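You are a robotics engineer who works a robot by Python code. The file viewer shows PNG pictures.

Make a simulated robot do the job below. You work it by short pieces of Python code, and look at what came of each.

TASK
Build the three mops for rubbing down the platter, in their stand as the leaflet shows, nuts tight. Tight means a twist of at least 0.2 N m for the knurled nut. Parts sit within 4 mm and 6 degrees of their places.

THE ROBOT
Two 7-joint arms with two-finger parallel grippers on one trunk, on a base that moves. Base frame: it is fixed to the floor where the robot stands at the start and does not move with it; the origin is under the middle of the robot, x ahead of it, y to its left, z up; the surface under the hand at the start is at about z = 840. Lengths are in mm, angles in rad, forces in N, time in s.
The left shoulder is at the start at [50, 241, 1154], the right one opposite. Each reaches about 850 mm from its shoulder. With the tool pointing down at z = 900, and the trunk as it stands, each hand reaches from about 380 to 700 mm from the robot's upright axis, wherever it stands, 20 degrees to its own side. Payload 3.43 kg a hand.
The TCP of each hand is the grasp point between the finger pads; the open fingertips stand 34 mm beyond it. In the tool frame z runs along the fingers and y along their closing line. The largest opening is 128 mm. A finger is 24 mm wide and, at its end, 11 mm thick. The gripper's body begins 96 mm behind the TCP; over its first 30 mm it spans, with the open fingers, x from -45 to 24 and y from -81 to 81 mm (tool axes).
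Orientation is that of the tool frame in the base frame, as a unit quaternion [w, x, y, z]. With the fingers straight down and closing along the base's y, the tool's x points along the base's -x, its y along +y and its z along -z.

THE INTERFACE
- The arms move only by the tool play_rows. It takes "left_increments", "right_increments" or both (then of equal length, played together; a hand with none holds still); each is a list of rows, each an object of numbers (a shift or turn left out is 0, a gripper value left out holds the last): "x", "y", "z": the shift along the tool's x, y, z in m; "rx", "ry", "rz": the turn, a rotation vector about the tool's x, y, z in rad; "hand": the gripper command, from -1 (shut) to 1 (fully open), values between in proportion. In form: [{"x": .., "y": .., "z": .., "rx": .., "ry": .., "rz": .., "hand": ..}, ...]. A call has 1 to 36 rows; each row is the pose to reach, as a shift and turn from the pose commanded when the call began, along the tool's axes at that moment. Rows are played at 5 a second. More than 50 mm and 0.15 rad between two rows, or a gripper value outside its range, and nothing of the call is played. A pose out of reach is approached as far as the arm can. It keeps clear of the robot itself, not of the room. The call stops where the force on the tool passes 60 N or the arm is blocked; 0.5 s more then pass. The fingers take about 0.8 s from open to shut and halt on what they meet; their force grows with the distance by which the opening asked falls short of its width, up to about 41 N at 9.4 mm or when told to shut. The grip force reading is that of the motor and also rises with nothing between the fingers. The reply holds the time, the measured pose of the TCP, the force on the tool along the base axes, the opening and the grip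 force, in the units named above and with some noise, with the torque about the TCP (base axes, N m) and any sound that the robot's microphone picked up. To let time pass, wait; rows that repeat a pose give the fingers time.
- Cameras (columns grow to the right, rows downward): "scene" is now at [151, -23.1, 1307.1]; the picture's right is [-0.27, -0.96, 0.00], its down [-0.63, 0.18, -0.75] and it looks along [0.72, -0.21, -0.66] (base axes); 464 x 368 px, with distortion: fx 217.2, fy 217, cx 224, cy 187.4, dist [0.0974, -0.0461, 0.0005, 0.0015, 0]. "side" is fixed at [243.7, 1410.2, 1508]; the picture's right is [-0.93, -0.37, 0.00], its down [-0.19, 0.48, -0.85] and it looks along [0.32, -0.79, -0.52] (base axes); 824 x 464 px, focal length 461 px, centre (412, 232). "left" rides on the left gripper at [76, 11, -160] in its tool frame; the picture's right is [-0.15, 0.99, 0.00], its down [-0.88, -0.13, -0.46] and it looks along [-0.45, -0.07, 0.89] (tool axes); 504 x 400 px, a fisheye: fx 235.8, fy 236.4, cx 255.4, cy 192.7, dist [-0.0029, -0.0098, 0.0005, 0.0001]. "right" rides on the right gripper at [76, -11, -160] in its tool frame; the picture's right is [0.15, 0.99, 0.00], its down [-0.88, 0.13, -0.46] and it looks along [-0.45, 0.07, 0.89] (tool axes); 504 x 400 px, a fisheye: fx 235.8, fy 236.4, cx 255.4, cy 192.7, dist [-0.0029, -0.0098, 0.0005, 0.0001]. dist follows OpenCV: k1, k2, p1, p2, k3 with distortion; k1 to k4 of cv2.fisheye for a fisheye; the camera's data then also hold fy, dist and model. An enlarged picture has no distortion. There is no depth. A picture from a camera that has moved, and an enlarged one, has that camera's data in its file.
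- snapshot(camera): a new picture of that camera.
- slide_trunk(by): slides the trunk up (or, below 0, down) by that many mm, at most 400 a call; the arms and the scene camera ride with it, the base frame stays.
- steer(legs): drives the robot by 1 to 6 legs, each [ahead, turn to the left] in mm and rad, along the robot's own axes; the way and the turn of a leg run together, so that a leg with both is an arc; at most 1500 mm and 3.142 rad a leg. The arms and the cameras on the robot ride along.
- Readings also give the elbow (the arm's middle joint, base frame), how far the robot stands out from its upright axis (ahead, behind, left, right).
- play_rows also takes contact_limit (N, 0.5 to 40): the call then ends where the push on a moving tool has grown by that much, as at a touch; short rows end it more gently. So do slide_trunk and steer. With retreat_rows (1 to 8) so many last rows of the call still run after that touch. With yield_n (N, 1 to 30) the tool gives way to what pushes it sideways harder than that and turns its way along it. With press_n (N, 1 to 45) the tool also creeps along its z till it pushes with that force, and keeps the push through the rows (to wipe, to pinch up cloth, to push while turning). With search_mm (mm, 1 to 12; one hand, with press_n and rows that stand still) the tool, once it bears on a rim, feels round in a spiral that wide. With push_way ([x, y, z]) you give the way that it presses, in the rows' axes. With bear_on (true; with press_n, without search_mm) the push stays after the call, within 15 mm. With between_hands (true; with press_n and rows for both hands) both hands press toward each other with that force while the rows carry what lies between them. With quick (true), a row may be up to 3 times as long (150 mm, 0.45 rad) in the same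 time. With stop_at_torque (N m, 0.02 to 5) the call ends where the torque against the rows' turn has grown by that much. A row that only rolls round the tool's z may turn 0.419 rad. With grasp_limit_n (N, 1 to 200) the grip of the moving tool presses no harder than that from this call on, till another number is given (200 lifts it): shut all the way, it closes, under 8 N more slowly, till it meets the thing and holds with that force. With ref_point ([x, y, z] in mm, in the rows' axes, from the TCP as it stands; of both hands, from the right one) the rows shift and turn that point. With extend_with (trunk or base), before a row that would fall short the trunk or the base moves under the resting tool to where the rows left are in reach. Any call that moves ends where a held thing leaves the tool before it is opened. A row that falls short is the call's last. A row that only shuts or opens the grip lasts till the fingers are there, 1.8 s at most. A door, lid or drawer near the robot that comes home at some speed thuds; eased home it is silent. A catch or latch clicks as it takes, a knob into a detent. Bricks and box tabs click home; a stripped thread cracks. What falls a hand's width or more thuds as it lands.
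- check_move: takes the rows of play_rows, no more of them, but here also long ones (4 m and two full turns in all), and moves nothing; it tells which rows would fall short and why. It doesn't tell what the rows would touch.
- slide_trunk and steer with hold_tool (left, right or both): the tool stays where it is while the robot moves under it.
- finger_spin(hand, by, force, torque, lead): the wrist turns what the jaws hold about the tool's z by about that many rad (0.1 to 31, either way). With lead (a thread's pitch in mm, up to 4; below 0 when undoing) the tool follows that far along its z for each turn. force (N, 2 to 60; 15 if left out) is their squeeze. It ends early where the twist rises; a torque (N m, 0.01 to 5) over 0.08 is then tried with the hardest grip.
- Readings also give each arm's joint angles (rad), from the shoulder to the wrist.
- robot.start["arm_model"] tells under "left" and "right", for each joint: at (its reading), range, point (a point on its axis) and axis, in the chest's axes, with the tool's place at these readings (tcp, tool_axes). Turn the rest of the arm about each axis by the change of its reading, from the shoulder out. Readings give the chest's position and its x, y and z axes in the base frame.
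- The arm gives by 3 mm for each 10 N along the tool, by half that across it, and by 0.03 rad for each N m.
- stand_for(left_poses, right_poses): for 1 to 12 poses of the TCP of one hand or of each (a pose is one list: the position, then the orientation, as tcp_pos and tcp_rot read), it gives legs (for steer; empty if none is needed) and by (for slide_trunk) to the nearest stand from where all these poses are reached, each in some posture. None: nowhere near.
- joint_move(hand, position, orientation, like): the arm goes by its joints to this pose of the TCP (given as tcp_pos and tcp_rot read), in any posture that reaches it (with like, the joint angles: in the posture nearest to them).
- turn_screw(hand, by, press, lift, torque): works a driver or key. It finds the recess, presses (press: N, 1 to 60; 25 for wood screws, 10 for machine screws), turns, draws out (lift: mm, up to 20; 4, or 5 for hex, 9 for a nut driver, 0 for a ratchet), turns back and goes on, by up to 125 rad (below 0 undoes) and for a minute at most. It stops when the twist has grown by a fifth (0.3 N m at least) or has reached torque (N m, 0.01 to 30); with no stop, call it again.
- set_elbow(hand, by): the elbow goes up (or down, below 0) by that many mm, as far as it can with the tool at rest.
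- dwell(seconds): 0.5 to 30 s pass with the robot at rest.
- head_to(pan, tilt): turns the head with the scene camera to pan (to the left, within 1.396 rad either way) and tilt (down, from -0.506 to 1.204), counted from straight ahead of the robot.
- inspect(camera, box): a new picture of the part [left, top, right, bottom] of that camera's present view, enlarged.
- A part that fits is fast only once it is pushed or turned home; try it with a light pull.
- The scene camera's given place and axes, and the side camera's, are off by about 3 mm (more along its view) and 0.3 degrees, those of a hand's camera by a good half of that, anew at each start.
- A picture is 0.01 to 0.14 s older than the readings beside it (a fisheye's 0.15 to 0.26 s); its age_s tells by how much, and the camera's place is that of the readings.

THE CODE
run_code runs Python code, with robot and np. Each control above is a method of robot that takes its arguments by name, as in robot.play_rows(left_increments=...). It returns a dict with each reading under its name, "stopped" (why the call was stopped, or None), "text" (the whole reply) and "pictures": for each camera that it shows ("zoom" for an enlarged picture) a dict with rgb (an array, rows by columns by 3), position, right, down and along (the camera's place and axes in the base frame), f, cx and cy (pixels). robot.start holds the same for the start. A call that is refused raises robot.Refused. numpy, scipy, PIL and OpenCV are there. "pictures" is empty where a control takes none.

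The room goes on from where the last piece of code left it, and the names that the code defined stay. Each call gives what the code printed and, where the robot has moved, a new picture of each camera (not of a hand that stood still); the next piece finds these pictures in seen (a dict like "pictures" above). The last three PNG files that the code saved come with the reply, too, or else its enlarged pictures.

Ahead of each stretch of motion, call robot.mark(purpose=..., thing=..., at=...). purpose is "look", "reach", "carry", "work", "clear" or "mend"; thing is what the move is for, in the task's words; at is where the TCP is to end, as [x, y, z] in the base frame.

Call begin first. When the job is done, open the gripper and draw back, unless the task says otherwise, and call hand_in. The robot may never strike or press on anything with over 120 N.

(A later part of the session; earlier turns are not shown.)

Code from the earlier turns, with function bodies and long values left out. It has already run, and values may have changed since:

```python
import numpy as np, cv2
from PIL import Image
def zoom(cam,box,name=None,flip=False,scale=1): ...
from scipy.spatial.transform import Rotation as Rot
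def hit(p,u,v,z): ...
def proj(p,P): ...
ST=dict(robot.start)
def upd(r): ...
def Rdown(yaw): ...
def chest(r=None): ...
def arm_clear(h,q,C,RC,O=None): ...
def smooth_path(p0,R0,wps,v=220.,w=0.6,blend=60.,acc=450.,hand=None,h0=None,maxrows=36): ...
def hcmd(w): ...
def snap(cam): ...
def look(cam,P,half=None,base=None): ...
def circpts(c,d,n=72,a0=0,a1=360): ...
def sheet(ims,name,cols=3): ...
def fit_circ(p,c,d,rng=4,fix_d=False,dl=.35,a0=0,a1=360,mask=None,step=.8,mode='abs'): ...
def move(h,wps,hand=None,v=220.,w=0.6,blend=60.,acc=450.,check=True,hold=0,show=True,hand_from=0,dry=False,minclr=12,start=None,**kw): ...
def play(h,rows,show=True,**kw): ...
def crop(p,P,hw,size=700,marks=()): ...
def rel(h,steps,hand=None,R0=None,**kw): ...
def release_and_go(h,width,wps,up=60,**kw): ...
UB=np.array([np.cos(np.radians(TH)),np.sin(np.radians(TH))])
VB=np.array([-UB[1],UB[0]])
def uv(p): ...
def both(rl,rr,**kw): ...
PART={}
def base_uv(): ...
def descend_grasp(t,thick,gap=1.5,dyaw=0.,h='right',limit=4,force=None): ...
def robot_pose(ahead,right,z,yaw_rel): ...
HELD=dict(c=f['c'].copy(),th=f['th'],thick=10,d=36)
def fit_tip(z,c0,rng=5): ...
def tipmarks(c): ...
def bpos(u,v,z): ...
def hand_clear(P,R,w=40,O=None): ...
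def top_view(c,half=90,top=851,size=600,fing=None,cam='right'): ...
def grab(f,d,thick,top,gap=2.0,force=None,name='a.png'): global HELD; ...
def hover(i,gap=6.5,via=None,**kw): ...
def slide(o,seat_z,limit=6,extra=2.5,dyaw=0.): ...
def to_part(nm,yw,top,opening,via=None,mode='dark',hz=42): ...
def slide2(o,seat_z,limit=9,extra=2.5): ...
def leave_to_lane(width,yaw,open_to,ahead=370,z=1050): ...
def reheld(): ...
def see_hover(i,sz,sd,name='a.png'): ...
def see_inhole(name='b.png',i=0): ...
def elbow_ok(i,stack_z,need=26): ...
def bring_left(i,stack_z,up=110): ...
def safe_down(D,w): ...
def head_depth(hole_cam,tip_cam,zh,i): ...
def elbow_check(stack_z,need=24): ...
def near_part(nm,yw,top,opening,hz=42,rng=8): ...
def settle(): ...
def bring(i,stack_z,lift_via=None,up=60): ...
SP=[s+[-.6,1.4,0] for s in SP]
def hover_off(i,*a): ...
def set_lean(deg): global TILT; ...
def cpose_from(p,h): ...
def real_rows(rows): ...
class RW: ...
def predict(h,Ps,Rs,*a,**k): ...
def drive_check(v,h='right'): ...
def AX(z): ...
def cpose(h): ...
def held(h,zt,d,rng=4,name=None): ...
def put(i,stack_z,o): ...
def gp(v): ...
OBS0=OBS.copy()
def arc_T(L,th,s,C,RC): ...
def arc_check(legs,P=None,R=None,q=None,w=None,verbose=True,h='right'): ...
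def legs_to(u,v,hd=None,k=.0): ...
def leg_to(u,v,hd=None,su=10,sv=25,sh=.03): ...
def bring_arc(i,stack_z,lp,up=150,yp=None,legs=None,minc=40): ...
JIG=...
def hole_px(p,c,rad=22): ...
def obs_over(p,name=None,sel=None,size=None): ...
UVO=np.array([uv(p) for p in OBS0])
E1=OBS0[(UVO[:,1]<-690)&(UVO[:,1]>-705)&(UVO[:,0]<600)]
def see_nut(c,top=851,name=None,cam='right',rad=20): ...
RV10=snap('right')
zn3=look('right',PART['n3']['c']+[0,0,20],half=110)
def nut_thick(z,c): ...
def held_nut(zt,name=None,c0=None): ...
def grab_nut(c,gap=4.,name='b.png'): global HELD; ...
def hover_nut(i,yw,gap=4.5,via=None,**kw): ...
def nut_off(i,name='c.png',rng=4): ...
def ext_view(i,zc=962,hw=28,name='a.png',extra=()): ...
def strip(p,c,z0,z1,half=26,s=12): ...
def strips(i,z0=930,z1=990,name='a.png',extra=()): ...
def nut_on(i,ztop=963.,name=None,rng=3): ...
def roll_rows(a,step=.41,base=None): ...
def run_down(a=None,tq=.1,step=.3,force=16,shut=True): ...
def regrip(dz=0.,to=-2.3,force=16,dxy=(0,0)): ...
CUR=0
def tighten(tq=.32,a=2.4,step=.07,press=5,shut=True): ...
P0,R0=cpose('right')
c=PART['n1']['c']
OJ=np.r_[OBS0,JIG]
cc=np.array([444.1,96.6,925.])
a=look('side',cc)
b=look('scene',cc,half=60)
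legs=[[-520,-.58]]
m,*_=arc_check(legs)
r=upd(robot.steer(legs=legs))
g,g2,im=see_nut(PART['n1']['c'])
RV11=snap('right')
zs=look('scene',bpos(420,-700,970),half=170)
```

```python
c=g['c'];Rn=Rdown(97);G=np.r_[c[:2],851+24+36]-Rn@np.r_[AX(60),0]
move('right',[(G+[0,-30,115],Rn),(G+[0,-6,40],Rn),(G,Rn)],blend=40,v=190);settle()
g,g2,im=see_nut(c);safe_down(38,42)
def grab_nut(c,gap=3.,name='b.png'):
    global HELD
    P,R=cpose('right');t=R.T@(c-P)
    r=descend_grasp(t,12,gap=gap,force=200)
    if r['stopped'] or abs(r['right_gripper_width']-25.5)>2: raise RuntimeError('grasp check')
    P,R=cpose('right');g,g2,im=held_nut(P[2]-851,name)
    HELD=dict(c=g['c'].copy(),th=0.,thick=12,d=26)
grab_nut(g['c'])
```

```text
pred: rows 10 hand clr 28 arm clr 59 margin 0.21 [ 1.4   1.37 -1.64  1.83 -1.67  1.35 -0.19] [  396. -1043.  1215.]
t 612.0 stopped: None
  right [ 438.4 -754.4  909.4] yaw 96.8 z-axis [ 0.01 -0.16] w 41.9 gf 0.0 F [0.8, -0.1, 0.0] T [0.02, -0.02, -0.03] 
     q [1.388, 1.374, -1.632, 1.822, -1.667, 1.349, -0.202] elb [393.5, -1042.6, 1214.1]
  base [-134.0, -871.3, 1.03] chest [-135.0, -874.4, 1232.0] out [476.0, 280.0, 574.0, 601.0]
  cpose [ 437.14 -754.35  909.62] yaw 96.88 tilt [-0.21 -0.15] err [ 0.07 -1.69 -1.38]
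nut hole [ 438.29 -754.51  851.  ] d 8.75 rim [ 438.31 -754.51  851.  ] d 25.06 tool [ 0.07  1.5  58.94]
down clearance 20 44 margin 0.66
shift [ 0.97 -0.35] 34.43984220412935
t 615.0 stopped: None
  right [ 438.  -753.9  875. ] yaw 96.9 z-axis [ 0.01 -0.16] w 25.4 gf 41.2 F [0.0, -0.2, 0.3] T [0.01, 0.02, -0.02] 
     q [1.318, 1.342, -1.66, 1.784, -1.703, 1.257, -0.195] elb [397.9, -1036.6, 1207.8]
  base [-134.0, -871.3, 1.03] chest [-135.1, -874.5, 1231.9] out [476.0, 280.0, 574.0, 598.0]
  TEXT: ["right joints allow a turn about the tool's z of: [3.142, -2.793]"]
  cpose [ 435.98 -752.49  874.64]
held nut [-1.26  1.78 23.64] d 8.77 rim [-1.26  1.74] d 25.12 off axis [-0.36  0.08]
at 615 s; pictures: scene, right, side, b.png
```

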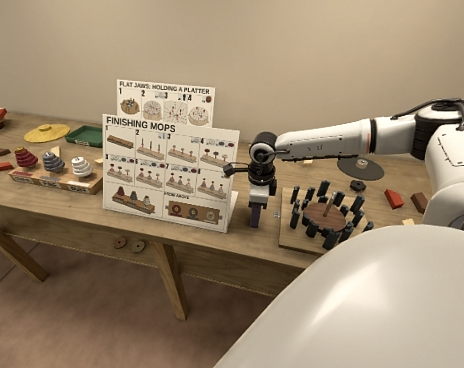

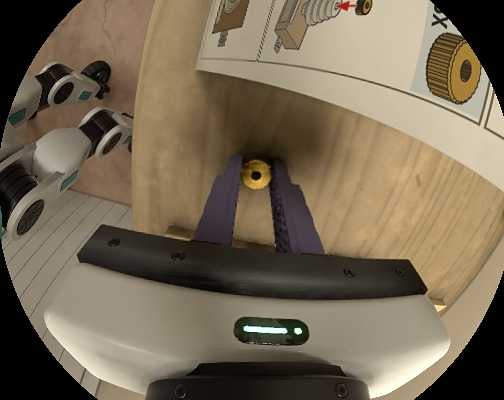

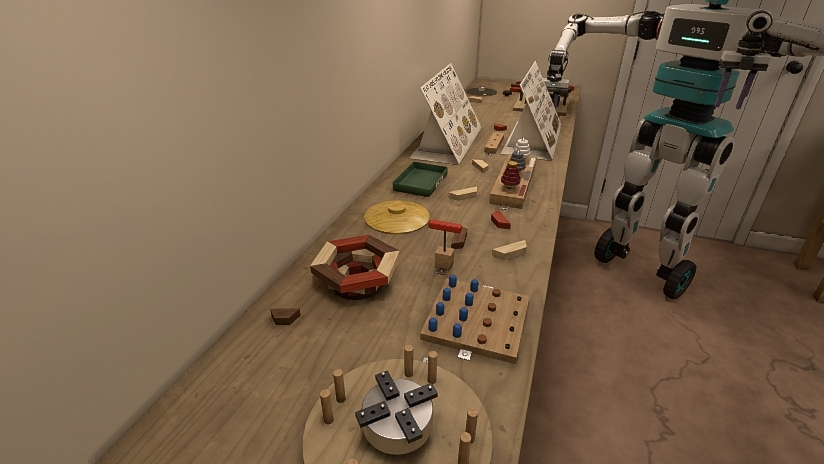

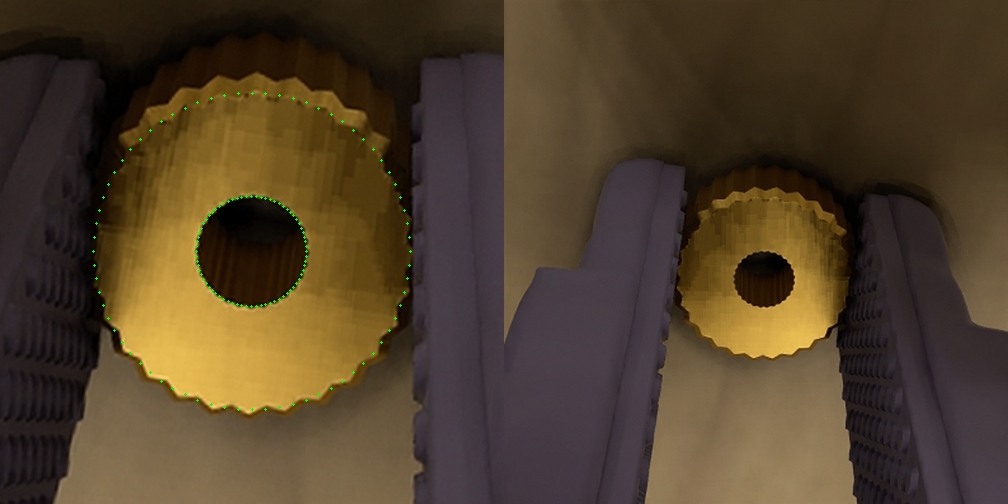

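```python
robot.mark(purpose='carry',thing='second knurled nut onto the FINE spindle',at=[446,-16,998])
P0,R0=cpose('right')
move('right',[(P0+[0,-6,60],R0),(P0+[5,-35,165],R0),robot_pose(390,610,1066,140)],blend=[20,40,40],v=190,w=.72,show=False)
vs=uv(SP[1])[1]-470
legs=leg_to(-20,vs,su=15,sv=20,sh=.03);print(legs)
m,*_=arc_check(legs)
if m<40: raise RuntimeError('arc clearance')
r=upd(robot.steer(legs=legs));print(r['stopped'],base_uv(),r['right_joint angles'])
if ST['right_joint angles'][0]<1.6:
    r=upd(robot.set_elbow(hand='right',by=30));print('elbow up',r['right_elbow'],r['right_joint angles'])
def hover_nut(i,yw,gap=4.5,via=None,**kw):
    Rn=Rdown(yw);G=SP[i]-Rn@HELD['c']+[0,0,12+gap]
    return move('right',(via or [])+[(G+[0,0,22],Rn),(G,Rn)],blend=[50]*len(via or [])+[18],v=180,acc=350,w=.72,**kw)
hover_nut(1,228,via=[(SP[1]+[60,0,82],Rdown(212))]);settle()
def nut_off(i,rng=5):
    b=snap('right');P,R=cpose_from(b,'right')
    g,g2,im0=held_nut(HELD['c'][2]);hole=P+R@g['c'];out={};ims=[]
    z=zoom('right',[213,112,297,196]);xd=R[:,0];mk=[]
    for d,zz in((59.6,899.5),(51.6,911.5),(43.6,923.5),(35.6,935.5)):
        c0=[hole[0],hole[1],zz] if not out else np.r_[(hole+list(out.values())[0])[:2],zz]
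        k=fit_circ(z,c0,d,rng if not out else 1.2,fix_d=True,mask=lambda N:N@xd>.3,step=.6);out[d]=k['c']-hole;mk.append(circpts(k['c'],d,48)[0])
    ims.append(crop(z,np.r_[hole[:2],925],40,400,mk))
    for j in range(3):
        if j==i: continue
        c0=SP[j]+np.r_[(hole+out[59.6]-SP[i])[:2],0];u,v=proj(b,c0)[0]
        if not(15<u<490 and 8<v<232): continue
        zj=look('right',c0,base=b);c,s=fit_tip(zj,c0,3.2)
        if s>.45: out['nb%d'%j]=c-(SP[j]-SP[i])-hole;ims.append(crop(zj,c,10,400,tipmarks(c)[:2]))
    ims.append(crop(zoom('right',[213,130,297,214]),hole,8,400))
    sheet(ims,'c.png',4);print('gap %.1f'%(hole[2]-12-SP[i][2]),{a:v[:2] for a,v in out.items()});return out
out=nut_off(1);ims,ns=strips(1)
```

```text
[[404.87153790860293, 0.5554485828553304]]
arc: hand clr 58 at [ 594. -718.] arm clr 72 end base [ -50. -487.] hd 90.8 hand [ 570. -111.] yaw 141
None (array([ -50.2, -488.9]), np.float64(-1.462102260990282)) [1.562, 1.457, -1.314, 1.316, -1.639, 1.806, -1.026]
elbow up [512.7, -381.2, 1261.3] [2.316, 1.438, -2.182, 1.314, -1.518, 1.716, -1.026]
pred: rows 14 hand clr 119 arm clr 97 margin 0.30 [ 2.05  1.19 -2.19  1.46 -1.38  1.42 -2.2 ] [ 490. -313. 1280.]
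t 625.2 stopped: None
  right [ 446.1  -18.1 1002. ] yaw -132.2 z-axis [0.01 0.26] w 25.4 gf 40.9 F [-0.3, -0.1, -1.3] T [0.02, -0.01, -0.01] 
     q [1.981, 1.216, -2.091, 1.468, -1.417, 1.452, -2.183] elb [493.0, -316.8, 1271.9]
  base [-30.8, -488.4, 1.584] chest [-30.7, -490.2, 1229.9] out [526.0, 280.0, 574.0, 587.0]
  cpose [ 445.39  -18.63 1002.49] yaw -132.31 tilt [-0.05  0.02] err [-1.19 -0.4  -0.15]
held nut [-1.21  1.74 23.64] d 8.80 rim [-1.55  1.68] d 25.70 off axis [-0.31  0.03]
gap 4.8 {59.6: array([-0.52,  4.13]), 51.6: array([-0.1 ,  4.53]), 43.6: array([0.05, 4.7 ]), 35.6: array([0.79, 5.01]), 'nb2': array([-0.56,  3.47])}
n [array([ 0.62, -0.78,  0.  ]), array([-0.99, -0.14,  0.  ])]
at 626 s; pictures: scene, right, left, side, c.png, a.png
```

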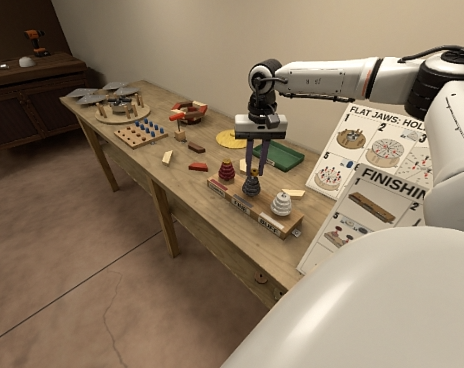

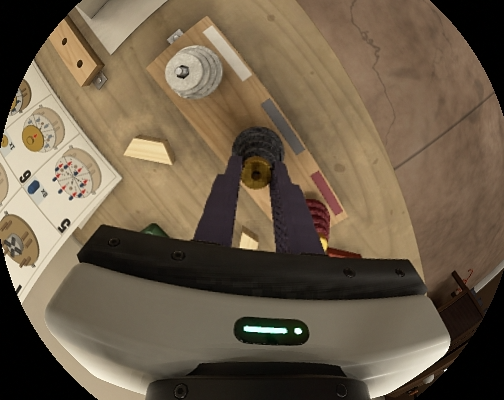

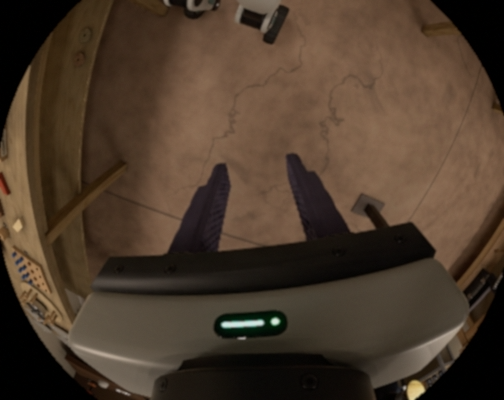

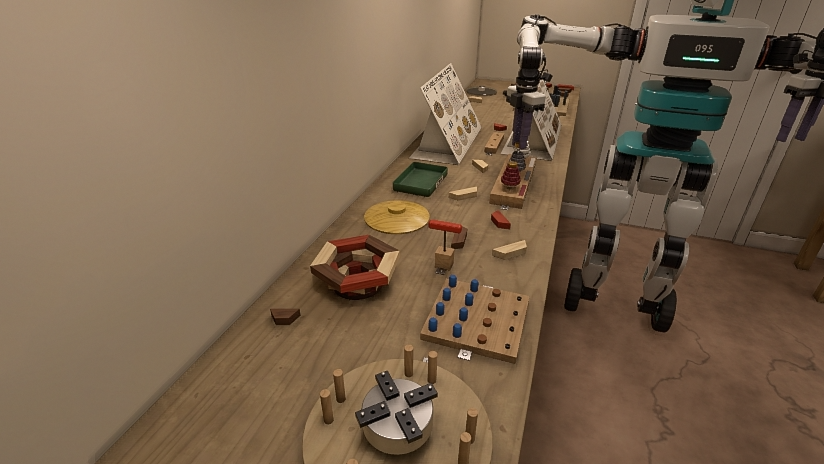

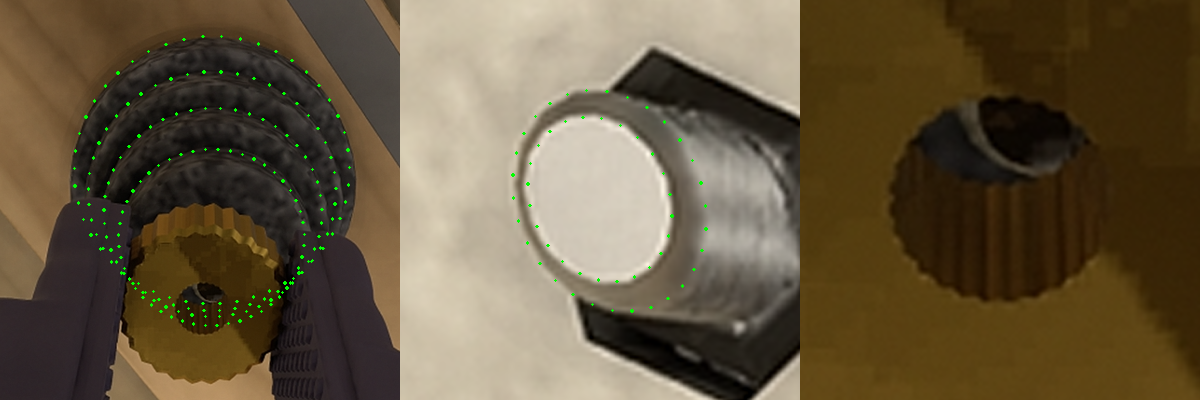

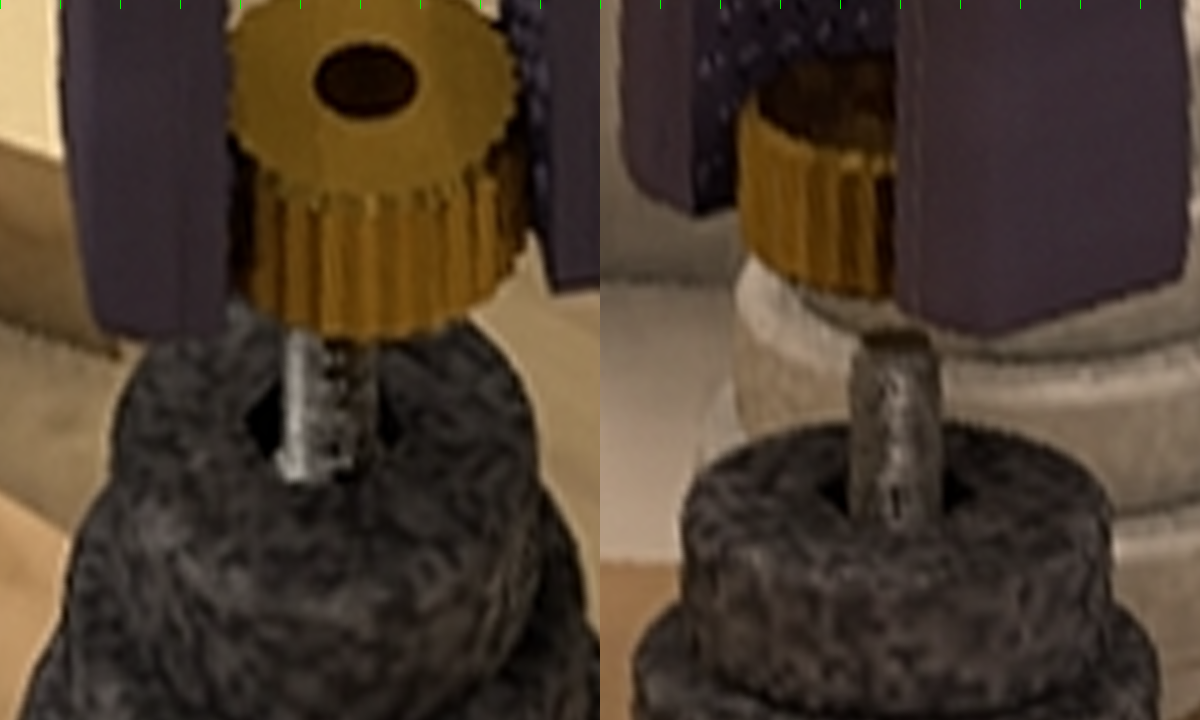

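```python
o=[-.25,3.9]
r=rel('right',[(o[0],o[1],-k) for k in(.8,1.6,3,5,8,11,13.5,15.5,17)],contact_limit=3)
print('nut bottom',cpose('right')[0][2]-HELD['c'][2]-12)
CUR=1;ims,ns=strips(1)
```

```text
t 628.2 stopped: stopped in row 9 (right hand): the force on the tool changed by as much as was asked; the commanded pose now lies on the row's line, as far along as the tool got
  right [445.9 -14.8 989. ] yaw -131.8 z-axis [0.1  0.05] w 25.4 gf 41.2 F [-0.6, 0.1, -0.5] T [-0.06, 0.0, 0.02] 
     q [1.941, 1.201, -2.091, 1.445, -1.417, 1.415, -2.199] elb [488.7, -310.1, 1267.3]
  base [-30.8, -488.4, 1.584] chest [-30.8, -490.4, 1229.9] out [530.0, 280.0, 574.0, 585.0]
  TEXT: ["right joints allow a turn about the tool's z of: [5.236, -0.698]", "stopped in row 9 (right hand): the force on the tool changed by as much as was asked; the commanded pose now lies on the row's line, as far along as the tool got"]
  cpose [447.07 -14.74 987.72] yaw -131.91 meanF None
nut bottom 952.0810721163339
n [array([ 0.62, -0.78,  0.  ]), array([-0.99, -0.14,  0.  ])]
at 628 s; pictures: scene, right, side, a.png
```

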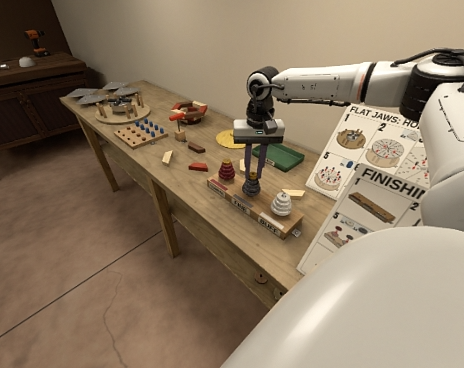

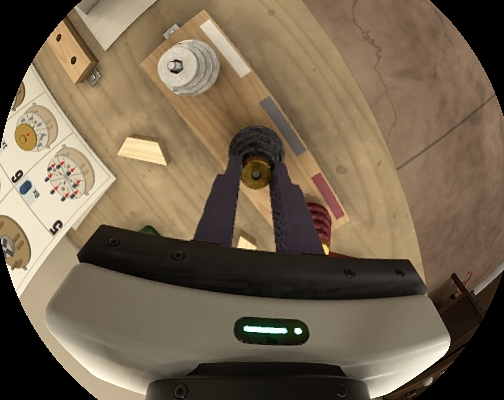

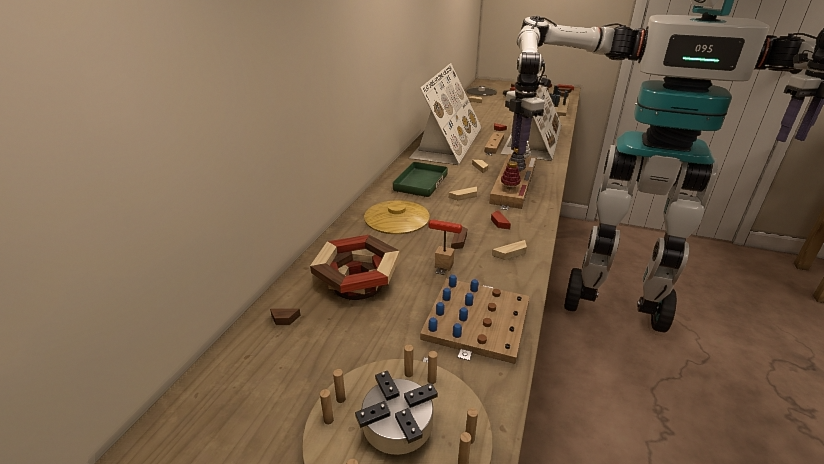

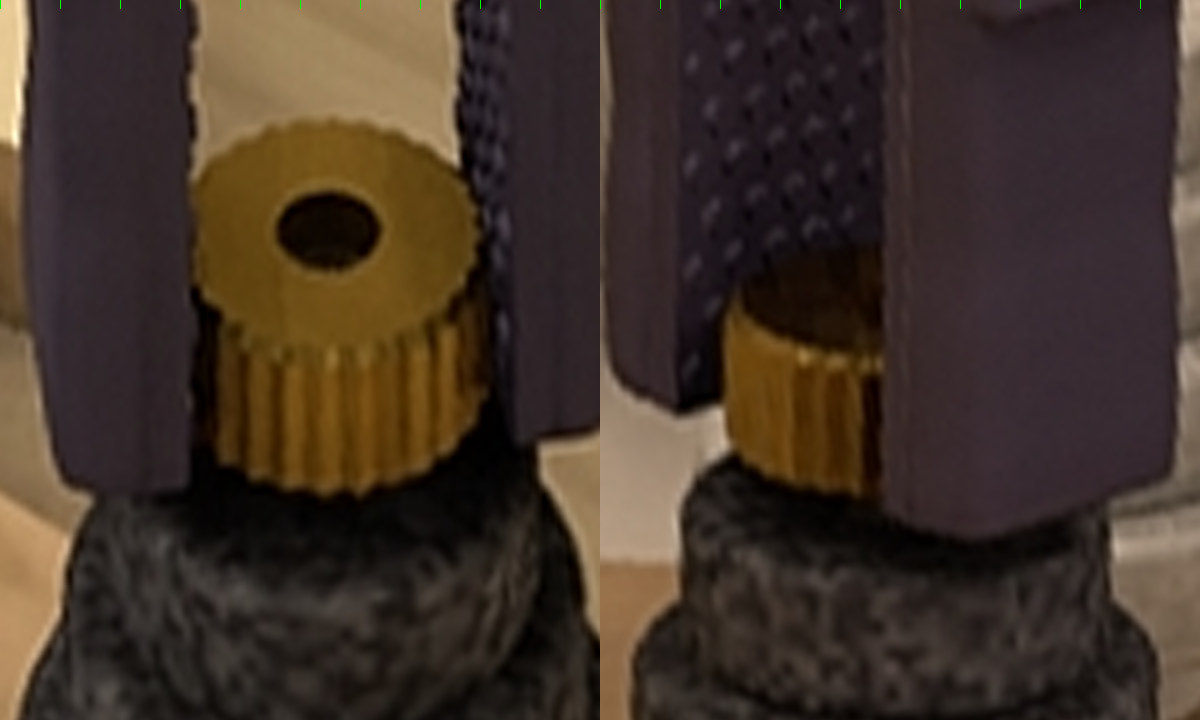

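```python
robot.mark(purpose='work',thing='screw down the second knurled nut',at=[447,-15,984])
def stroke(tq=.1,step=.33,press=3):
    q7=ST['right_joint angles'][6];a=2.7-q7
    r=play('right',roll_rows(a,step),show=False,stop_at_torque=tq,press_n=press)
    d=r['right_joint angles'][6]-q7
    print('t',r['time_s'],'turned %.2f'%d,'stopped',bool(r['stopped']),'F',r['right_ft_force'],'T',r['right_wrist_torque'],'w',r['right_gripper_width'],'z %.1f'%cpose('right')[0][2],'elb',r['right_elbow'],'clr %.0f'%arm_clear('right',np.array(r['right_joint angles']),*chest())[0])
    return r,d
tot=0
r,d=stroke();tot+=d
if not r['stopped']:
    regrip(dz=-2.0);r,d=stroke();tot+=d
off,zt,im=nut_on(1,962)
ims,ns=strips(1,z0=925,z1=985,extra=[im.resize((400,400))]);Image.open('a.png').crop((0,0,1600,720)).save('a.png');print(tot)
```

```text
t 631.6 turned 4.90 stopped False F [-1.3, -0.8, 1.2] T [-0.06, 0.03, 0.02] w 25.3 z 986.7 elb [493.4, -308.3, 1255.7] clr 92
regrip None w 26.0 gf 15.6 F [0.7, -0.2, 2.0] T [0.0, -0.01, 0.02] z 988.5
t 640.8 turned 5.01 stopped False F [-1.1, -0.9, 2.7] T [-0.1, 0.08, 0.04] w 25.5 z 985.7 elb [494.5, -311.4, 1234.5] clr 75
nut off axis (tool) [ 0.76 -0.  ] zt 23.7 hole d 8.75 rim d 25.63
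n [array([ 0.62, -0.78,  0.  ]), array([-0.99, -0.14,  0.  ])]
9.916
at 641 s; pictures: scene, right, side, a.png
```

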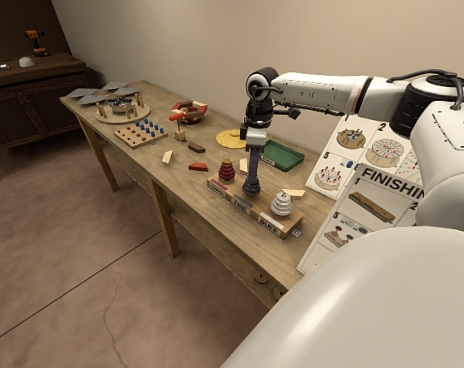

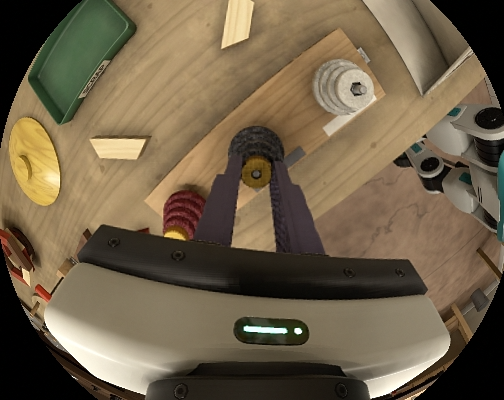

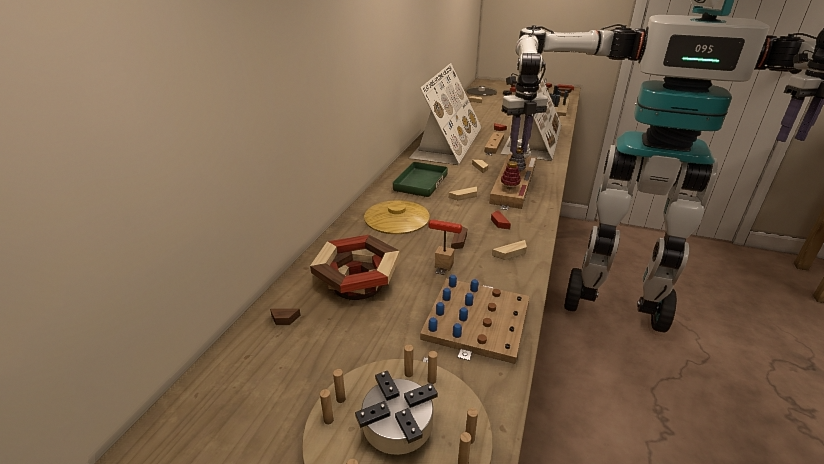

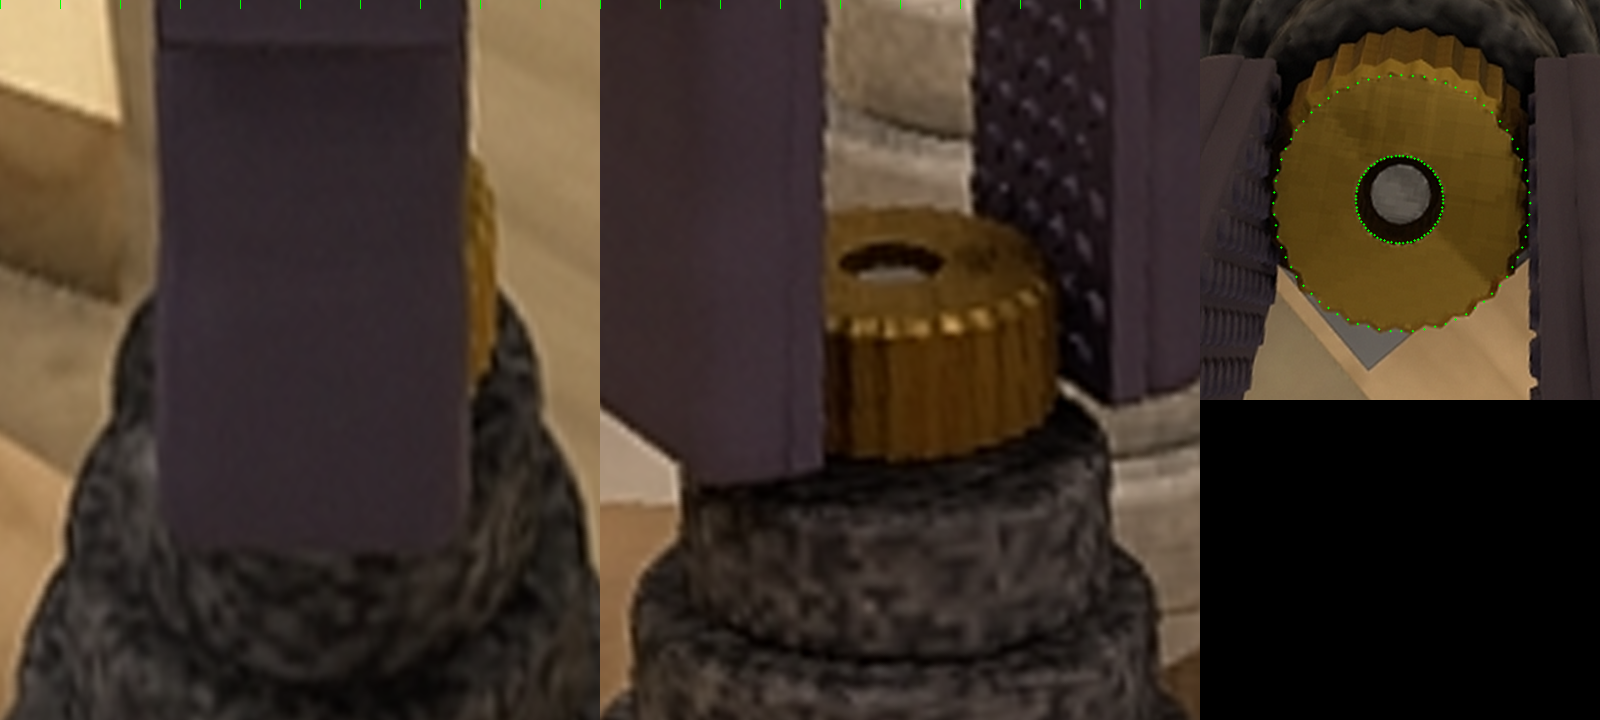

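```python
def regrip2(zt,to=-2.3,force=16,need=52):
    z=cpose('right')[0][2];q7=ST['right_joint angles'][6];first=[dict(hand=hcmd(36))]
    if arm_clear('right',np.array(ST['right_joint angles']),*chest())[0]<need:
        play('right',first,show=False);first=[]
        r=upd(robot.set_elbow(hand='right',by=60));print('elbow up',r['right_elbow'],r['right_joint angles']);q7=ST['right_joint angles'][6]
    sh=dict(z=float(np.clip(z-zt,-3,2))/1000)
    rows=first+[sh]+roll_rows(to-q7,base=sh);rows.append(dict(rows[-1],hand=-1))
    r=play('right',rows,show=False,grasp_limit_n=force)
    print('regrip',r['stopped'],'w',r['right_gripper_width'],'gf',r['right_grip_force'],'F',r['right_ft_force'],'T',r['right_wrist_torque'],'z %.1f'%cpose('right')[0][2])
    if r['stopped'] or not 23<r['right_gripper_width']<28: raise RuntimeError('regrip')
for k in range(4):
    regrip2(987.3 if tot<18 else 986.3);r,d=stroke();tot+=d
    if r['stopped']: break
off,zt,im=nut_on(1,960)
ims,ns=strips(1,z0=925,z1=985,extra=[im.resize((400,400))]);Image.open('a.png').crop((0,0,1600,720)).save('a.png');print(tot,ST['right_joint angles'])
```

```text
regrip None w 25.8 gf 15.8 F [0.0, 0.2, 0.2] T [0.0, -0.01, -0.01] z 986.5
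t 649.2 turned 5.01 stopped False F [-0.6, 0.2, 3.3] T [-0.08, -0.03, 0.02] w 25.5 z 985.8 elb [493.2, -308.8, 1217.1] clr 56
regrip None w 25.6 gf 15.6 F [-0.2, -0.1, 1.3] T [0.0, 0.01, 0.03] z 986.2
t 658.8 turned 5.01 stopped False F [-0.8, 0.4, 2.4] T [0.0, 0.01, 0.03] w 25.5 z 983.8 elb [489.5, -312.3, 1201.9] clr 40
elbow up [492.9, -312.2, 1257.0] [1.812, 1.218, -1.936, 1.447, -1.473, 1.443, 2.704]
regrip None w 25.8 gf 15.7 F [-0.3, 0.9, -0.8] T [0.01, 0.03, 0.02] z 985.5
t 669.5 turned 3.50 stopped True F [0.3, -0.2, -1.0] T [-0.04, 0.02, 0.02] w 25.7 z 984.1 elb [490.6, -313.8, 1239.3] clr 77
nut off axis (tool) [ 0.79 -0.04] zt 24.1 hole d 8.92 rim d 25.49
n [array([ 0.62, -0.78,  0.  ]), array([-0.99, -0.14,  0.  ])]
23.44 [1.7, 1.229, -1.766, 1.447, -1.52, 1.506, 1.197]
at 669 s; pictures: scene, right, side, a.png
```

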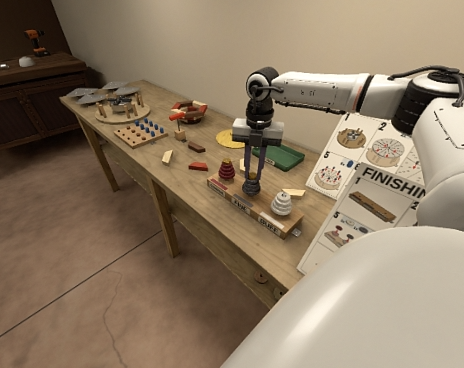

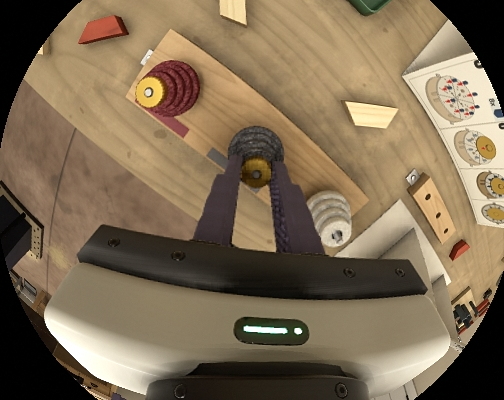

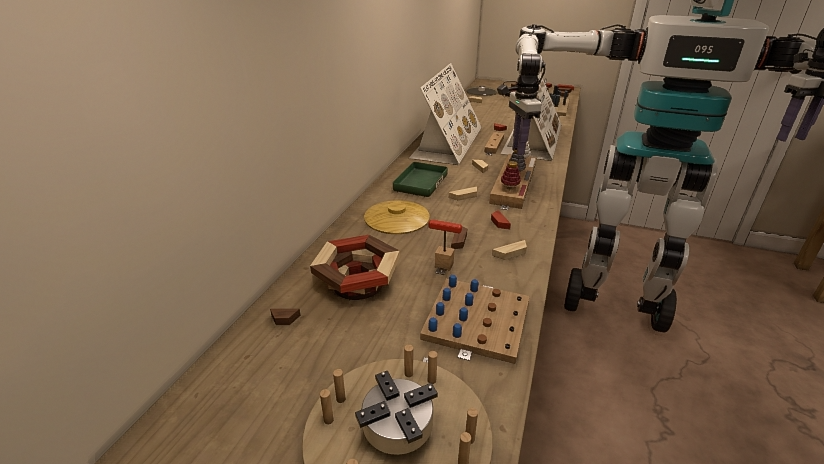

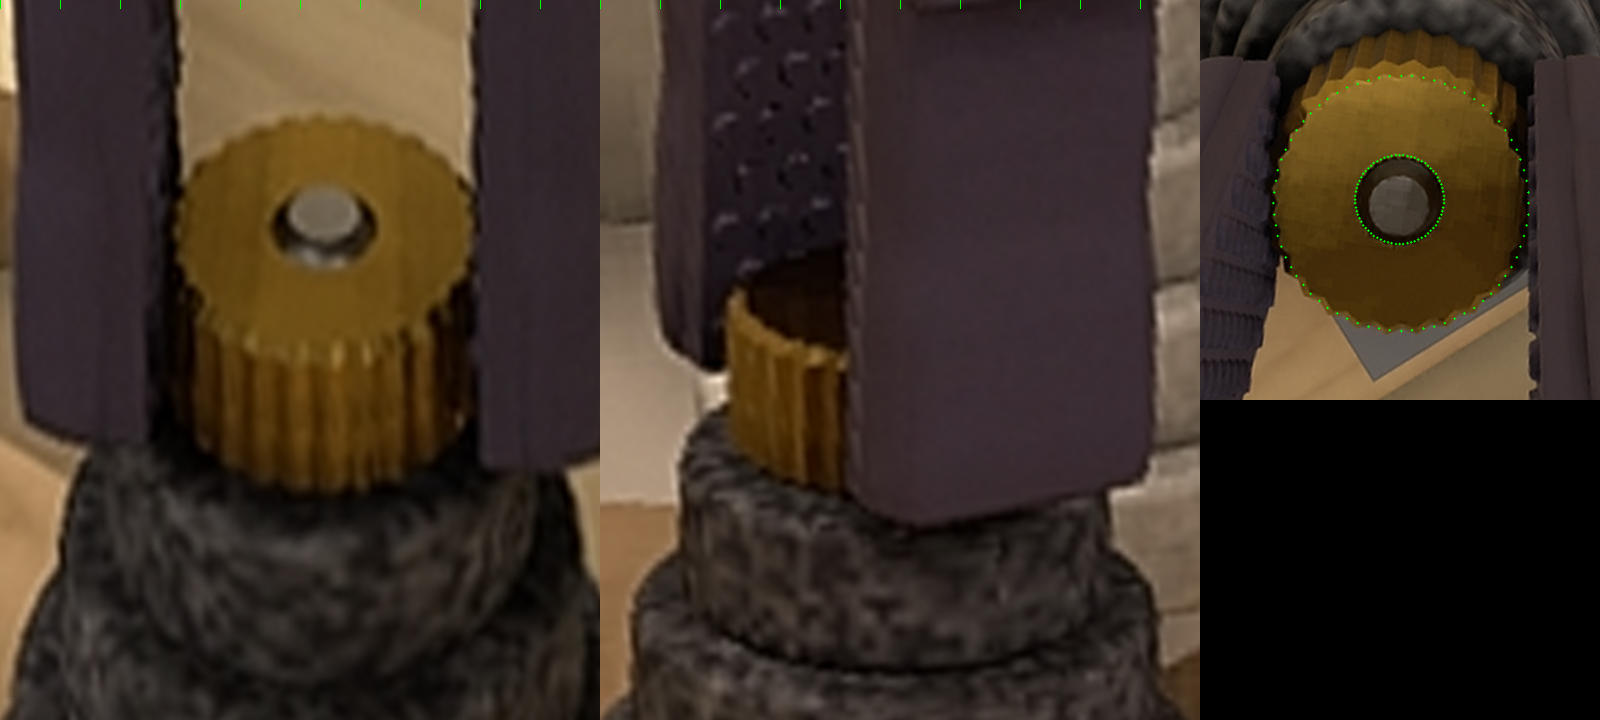

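```python
regrip2(986.3,to=-0.7,force=200,need=40)
r=tighten(a=3.2,step=.09,press=4,shut=False)
```

```text
regrip None w 24.9 gf 41.1 F [0.3, 0.8, -2.7] T [0.02, -0.01, 0.02] z 987.6
t 679.1 turned 1.924 stopped stopped in row 23 (right hand): the torque grew by the amount asked; the commanded pose is now the measured one F [1.5, 0.2, 0.0] T [0.03, 0.03, 0.18] w 24.9 z 985.2006494305754
["right joints allow a turn about the tool's z of: [1.745, -4.189]", 'stopped in row 23 (right hand): the torque grew by the amount asked; the commanded pose is now the measured one']
at 679 s; pictures: scene, side, a.png
```

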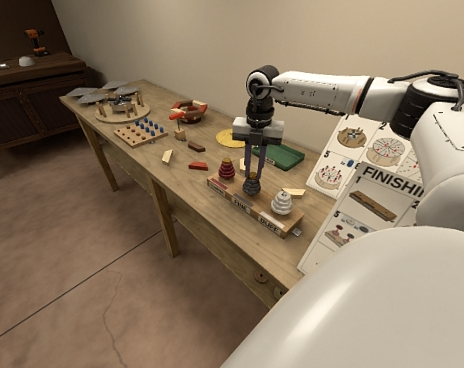

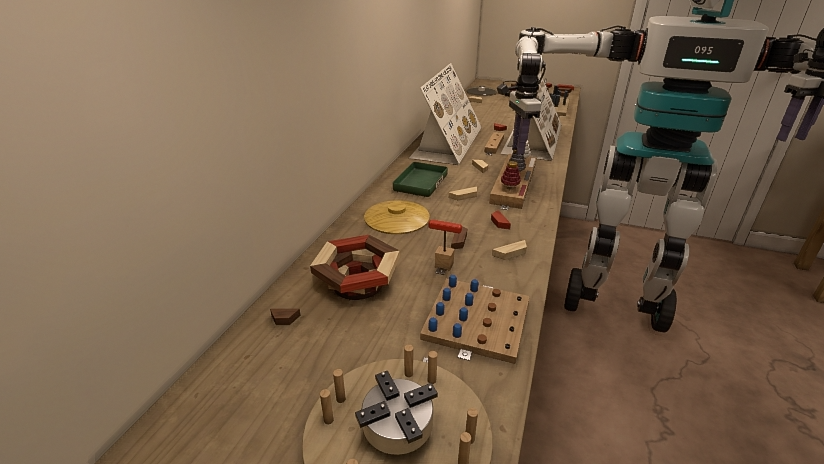

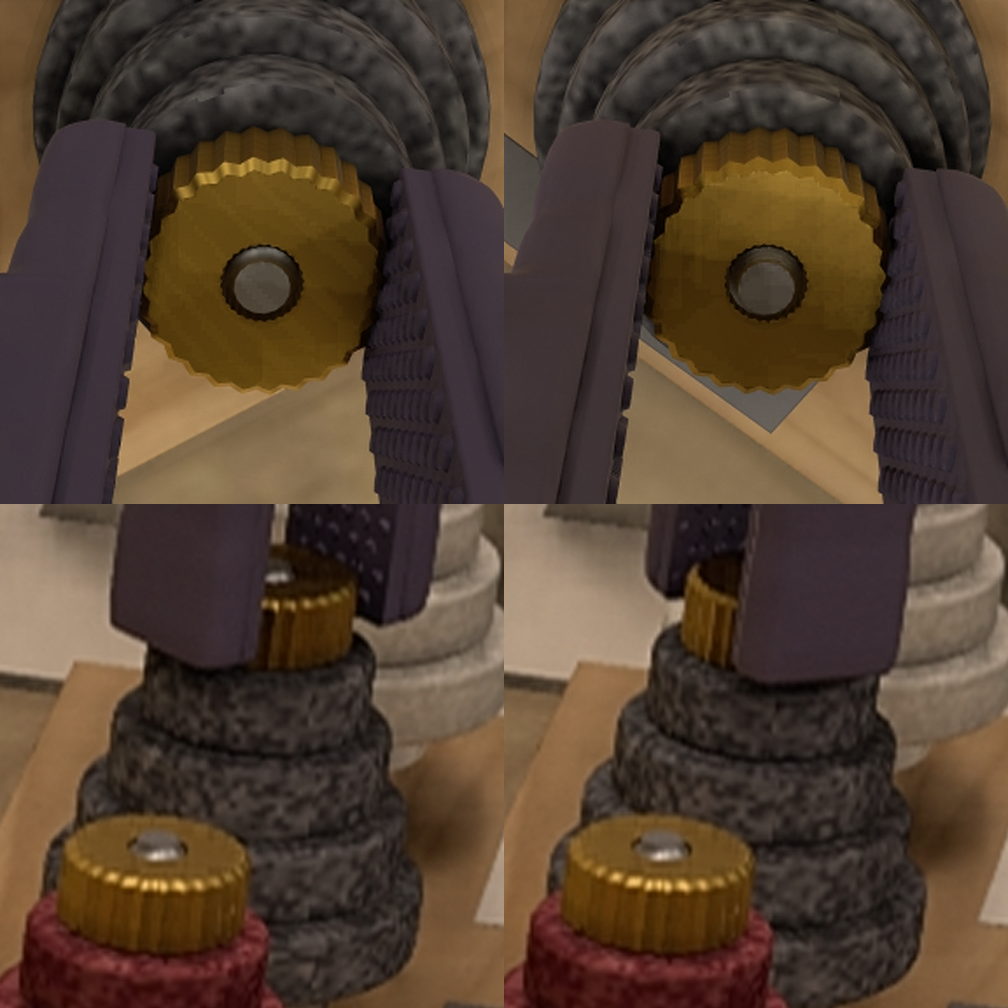

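```python
q7=ST['right_joint angles'][6]
r=play('right',roll_rows(.15,.05),show=False)
print('turned',r['right_joint angles'][6]-q7,r['right_wrist_torque'],r['right_ft_force'],cpose('right')[0])
# plan the last nut
c=PART['n3']['c'];print(c,uv(c))
def lean_R(yaw,lu,lv):
    """tool at this yaw whose top leans by lu, lv degrees toward +u, +v"""
    d=UB*np.radians(lu)+VB*np.radians(lv);return Rot.from_rotvec([-d[1],d[0],0]).as_matrix()@Rdown(yaw)
res=[]
for yw in range(-180,180,10):
    for lu in(0,-4,-7,-10,-14,-18):
        for lv in(0,-4,-7,-10,-14,-18):
            R=lean_R(yw,lu,lv);res.append((min(hand_clear(c-R[:,2]*k,R,42) for k in(24,60,100)),yw,lu,lv))
res=np.array(res)
for L in(6,8,10.1,12.5,15,18.1,26):
    m=res[np.hypot(res[:,2],res[:,3])<=L];print(L,m[np.argsort(-m[:,0])[:5]].round().tolist())
```

```text
turned 0.14500000000000002 [0.07, 0.02, 0.27] [-0.8, -1.5, -0.3] [445.78 -13.1  985.77]
[ 836.8  -571.04  851.  ] [ 813.53 -603.74]
6 [[7.0, 140.0, -4.0, -4.0], [6.0, 150.0, 0.0, -4.0], [5.0, 130.0, -4.0, -4.0], [1.0, -60.0, -4.0, -4.0], [0.0, -170.0, 0.0, 0.0]]
8 [[7.0, 140.0, -4.0, -4.0], [6.0, 150.0, 0.0, -7.0], [6.0, 150.0, 0.0, -4.0], [5.0, -90.0, -7.0, 0.0], [5.0, -110.0, -7.0, 0.0]]
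10.1 [[13.0, 160.0, 0.0, -10.0], [11.0, -160.0, 0.0, -10.0], [10.0, -170.0, 0.0, -10.0], [10.0, 170.0, 0.0, -10.0], [9.0, -150.0, 0.0, -10.0]]
12.5 [[16.0, 150.0, -4.0, -10.0], [15.0, 140.0, -7.0, -10.0], [14.0, 130.0, -10.0, -7.0], [13.0, 160.0, 0.0, -10.0], [13.0, 150.0, -7.0, -10.0]]
15 [[23.0, 160.0, -4.0, -14.0], [20.0, -160.0, -4.0, -14.0], [19.0, -180.0, 0.0, -14.0], [19.0, -160.0, 0.0, -14.0], [19.0, -170.0, 0.0, -14.0]]
18.1 [[24.0, 150.0, -10.0, -14.0], [24.0, 130.0, -14.0, -10.0], [23.0, 160.0, -4.0, -14.0], [23.0, 150.0, -7.0, -14.0], [21.0, -50.0, -14.0, -10.0]]
26 [[38.0, 140.0, -18.0, -18.0], [33.0, 130.0, -18.0, -18.0], [33.0, 130.0, -18.0, -14.0], [33.0, -50.0, -18.0, -14.0], [32.0, 150.0, -14.0, -18.0]]
at 680 s; pictures: scene, right, side
```

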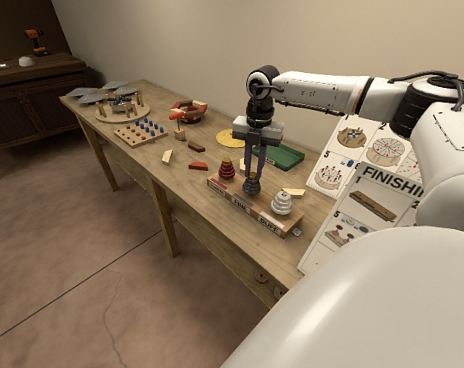

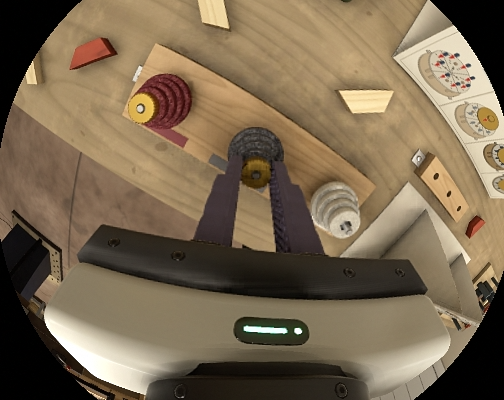

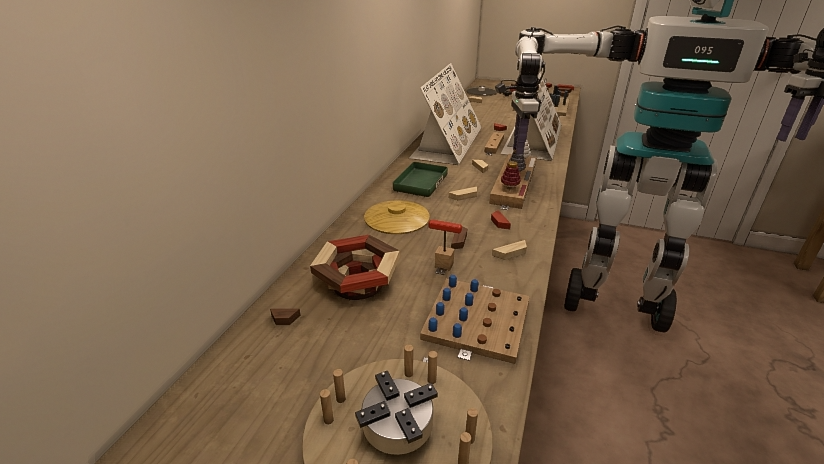

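```python
def Rlean(yaw,L):
    """lean L deg about the closing line, top of the hand away from the camera's side"""
    return Rdown(yaw)@Rot.from_euler('y',L,degrees=True).as_matrix()
print(Rlean(0,20)[:,2],Rlean(0,20)[:,0])
def tcp_for(c,R,tip=6.):
    """TCP such that the middle of the fingertips' edge is on the nut's axis, tip mm over its underside"""
    return c+[0,0,tip-12]-R[:,2]*34
for L in(16,20,24,28):
    print(L,[(yw,int(min(hand_clear(tcp_for(c,Rlean(yw,L))-Rlean(yw,L)[:,2]*k,Rlean(yw,L),42) for k in(0,20,45,80)))) for yw in range(25,75,5)])
z=look('right',[836,-560,900],half=60) if False else None
sheet([obs_over(RV10,None,OBS0[(UVO[:,0]>880)&(OBS0[:,2]<860)],756),Image.fromarray(zn3['rgb'])],'a.png')
print(OBS0[(UVO[:,0]>880)][:,2].min(),np.unique(UVO[UVO[:,0]>880,0].round())[:5], np.unique(OBS0[(UVO[:,0]>885)&(UVO[:,0]<895)][:,2].round())[:6])
print('wall foot',uv(hit(zn3,276,256,839)),uv(hit(zn3,226,388,839)))
```

```text
[ 0.34  0.   -0.94] [0.94 0.   0.34]
16 [(25, 0), (30, 0), (35, 0), (40, 2), (45, 7), (50, 5), (55, 3), (60, 3), (65, 3), (70, 1)]
20 [(25, 0), (30, 0), (35, 2), (40, 6), (45, 12), (50, 13), (55, 12), (60, 12), (65, 9), (70, 4)]
24 [(25, 0), (30, 1), (35, 6), (40, 13), (45, 20), (50, 20), (55, 20), (60, 19), (65, 12), (70, 7)]
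28 [(25, 0), (30, 5), (35, 11), (40, 19), (45, 26), (50, 27), (55, 28), (60, 22), (65, 17), (70, 11)]
839.9999999999999 [888.] [840. 855. 860. 870. 880. 885.]
wall foot [ 897.35 -611.82] [ 896.74 -734.76]
at 680 s; pictures: a.png
```

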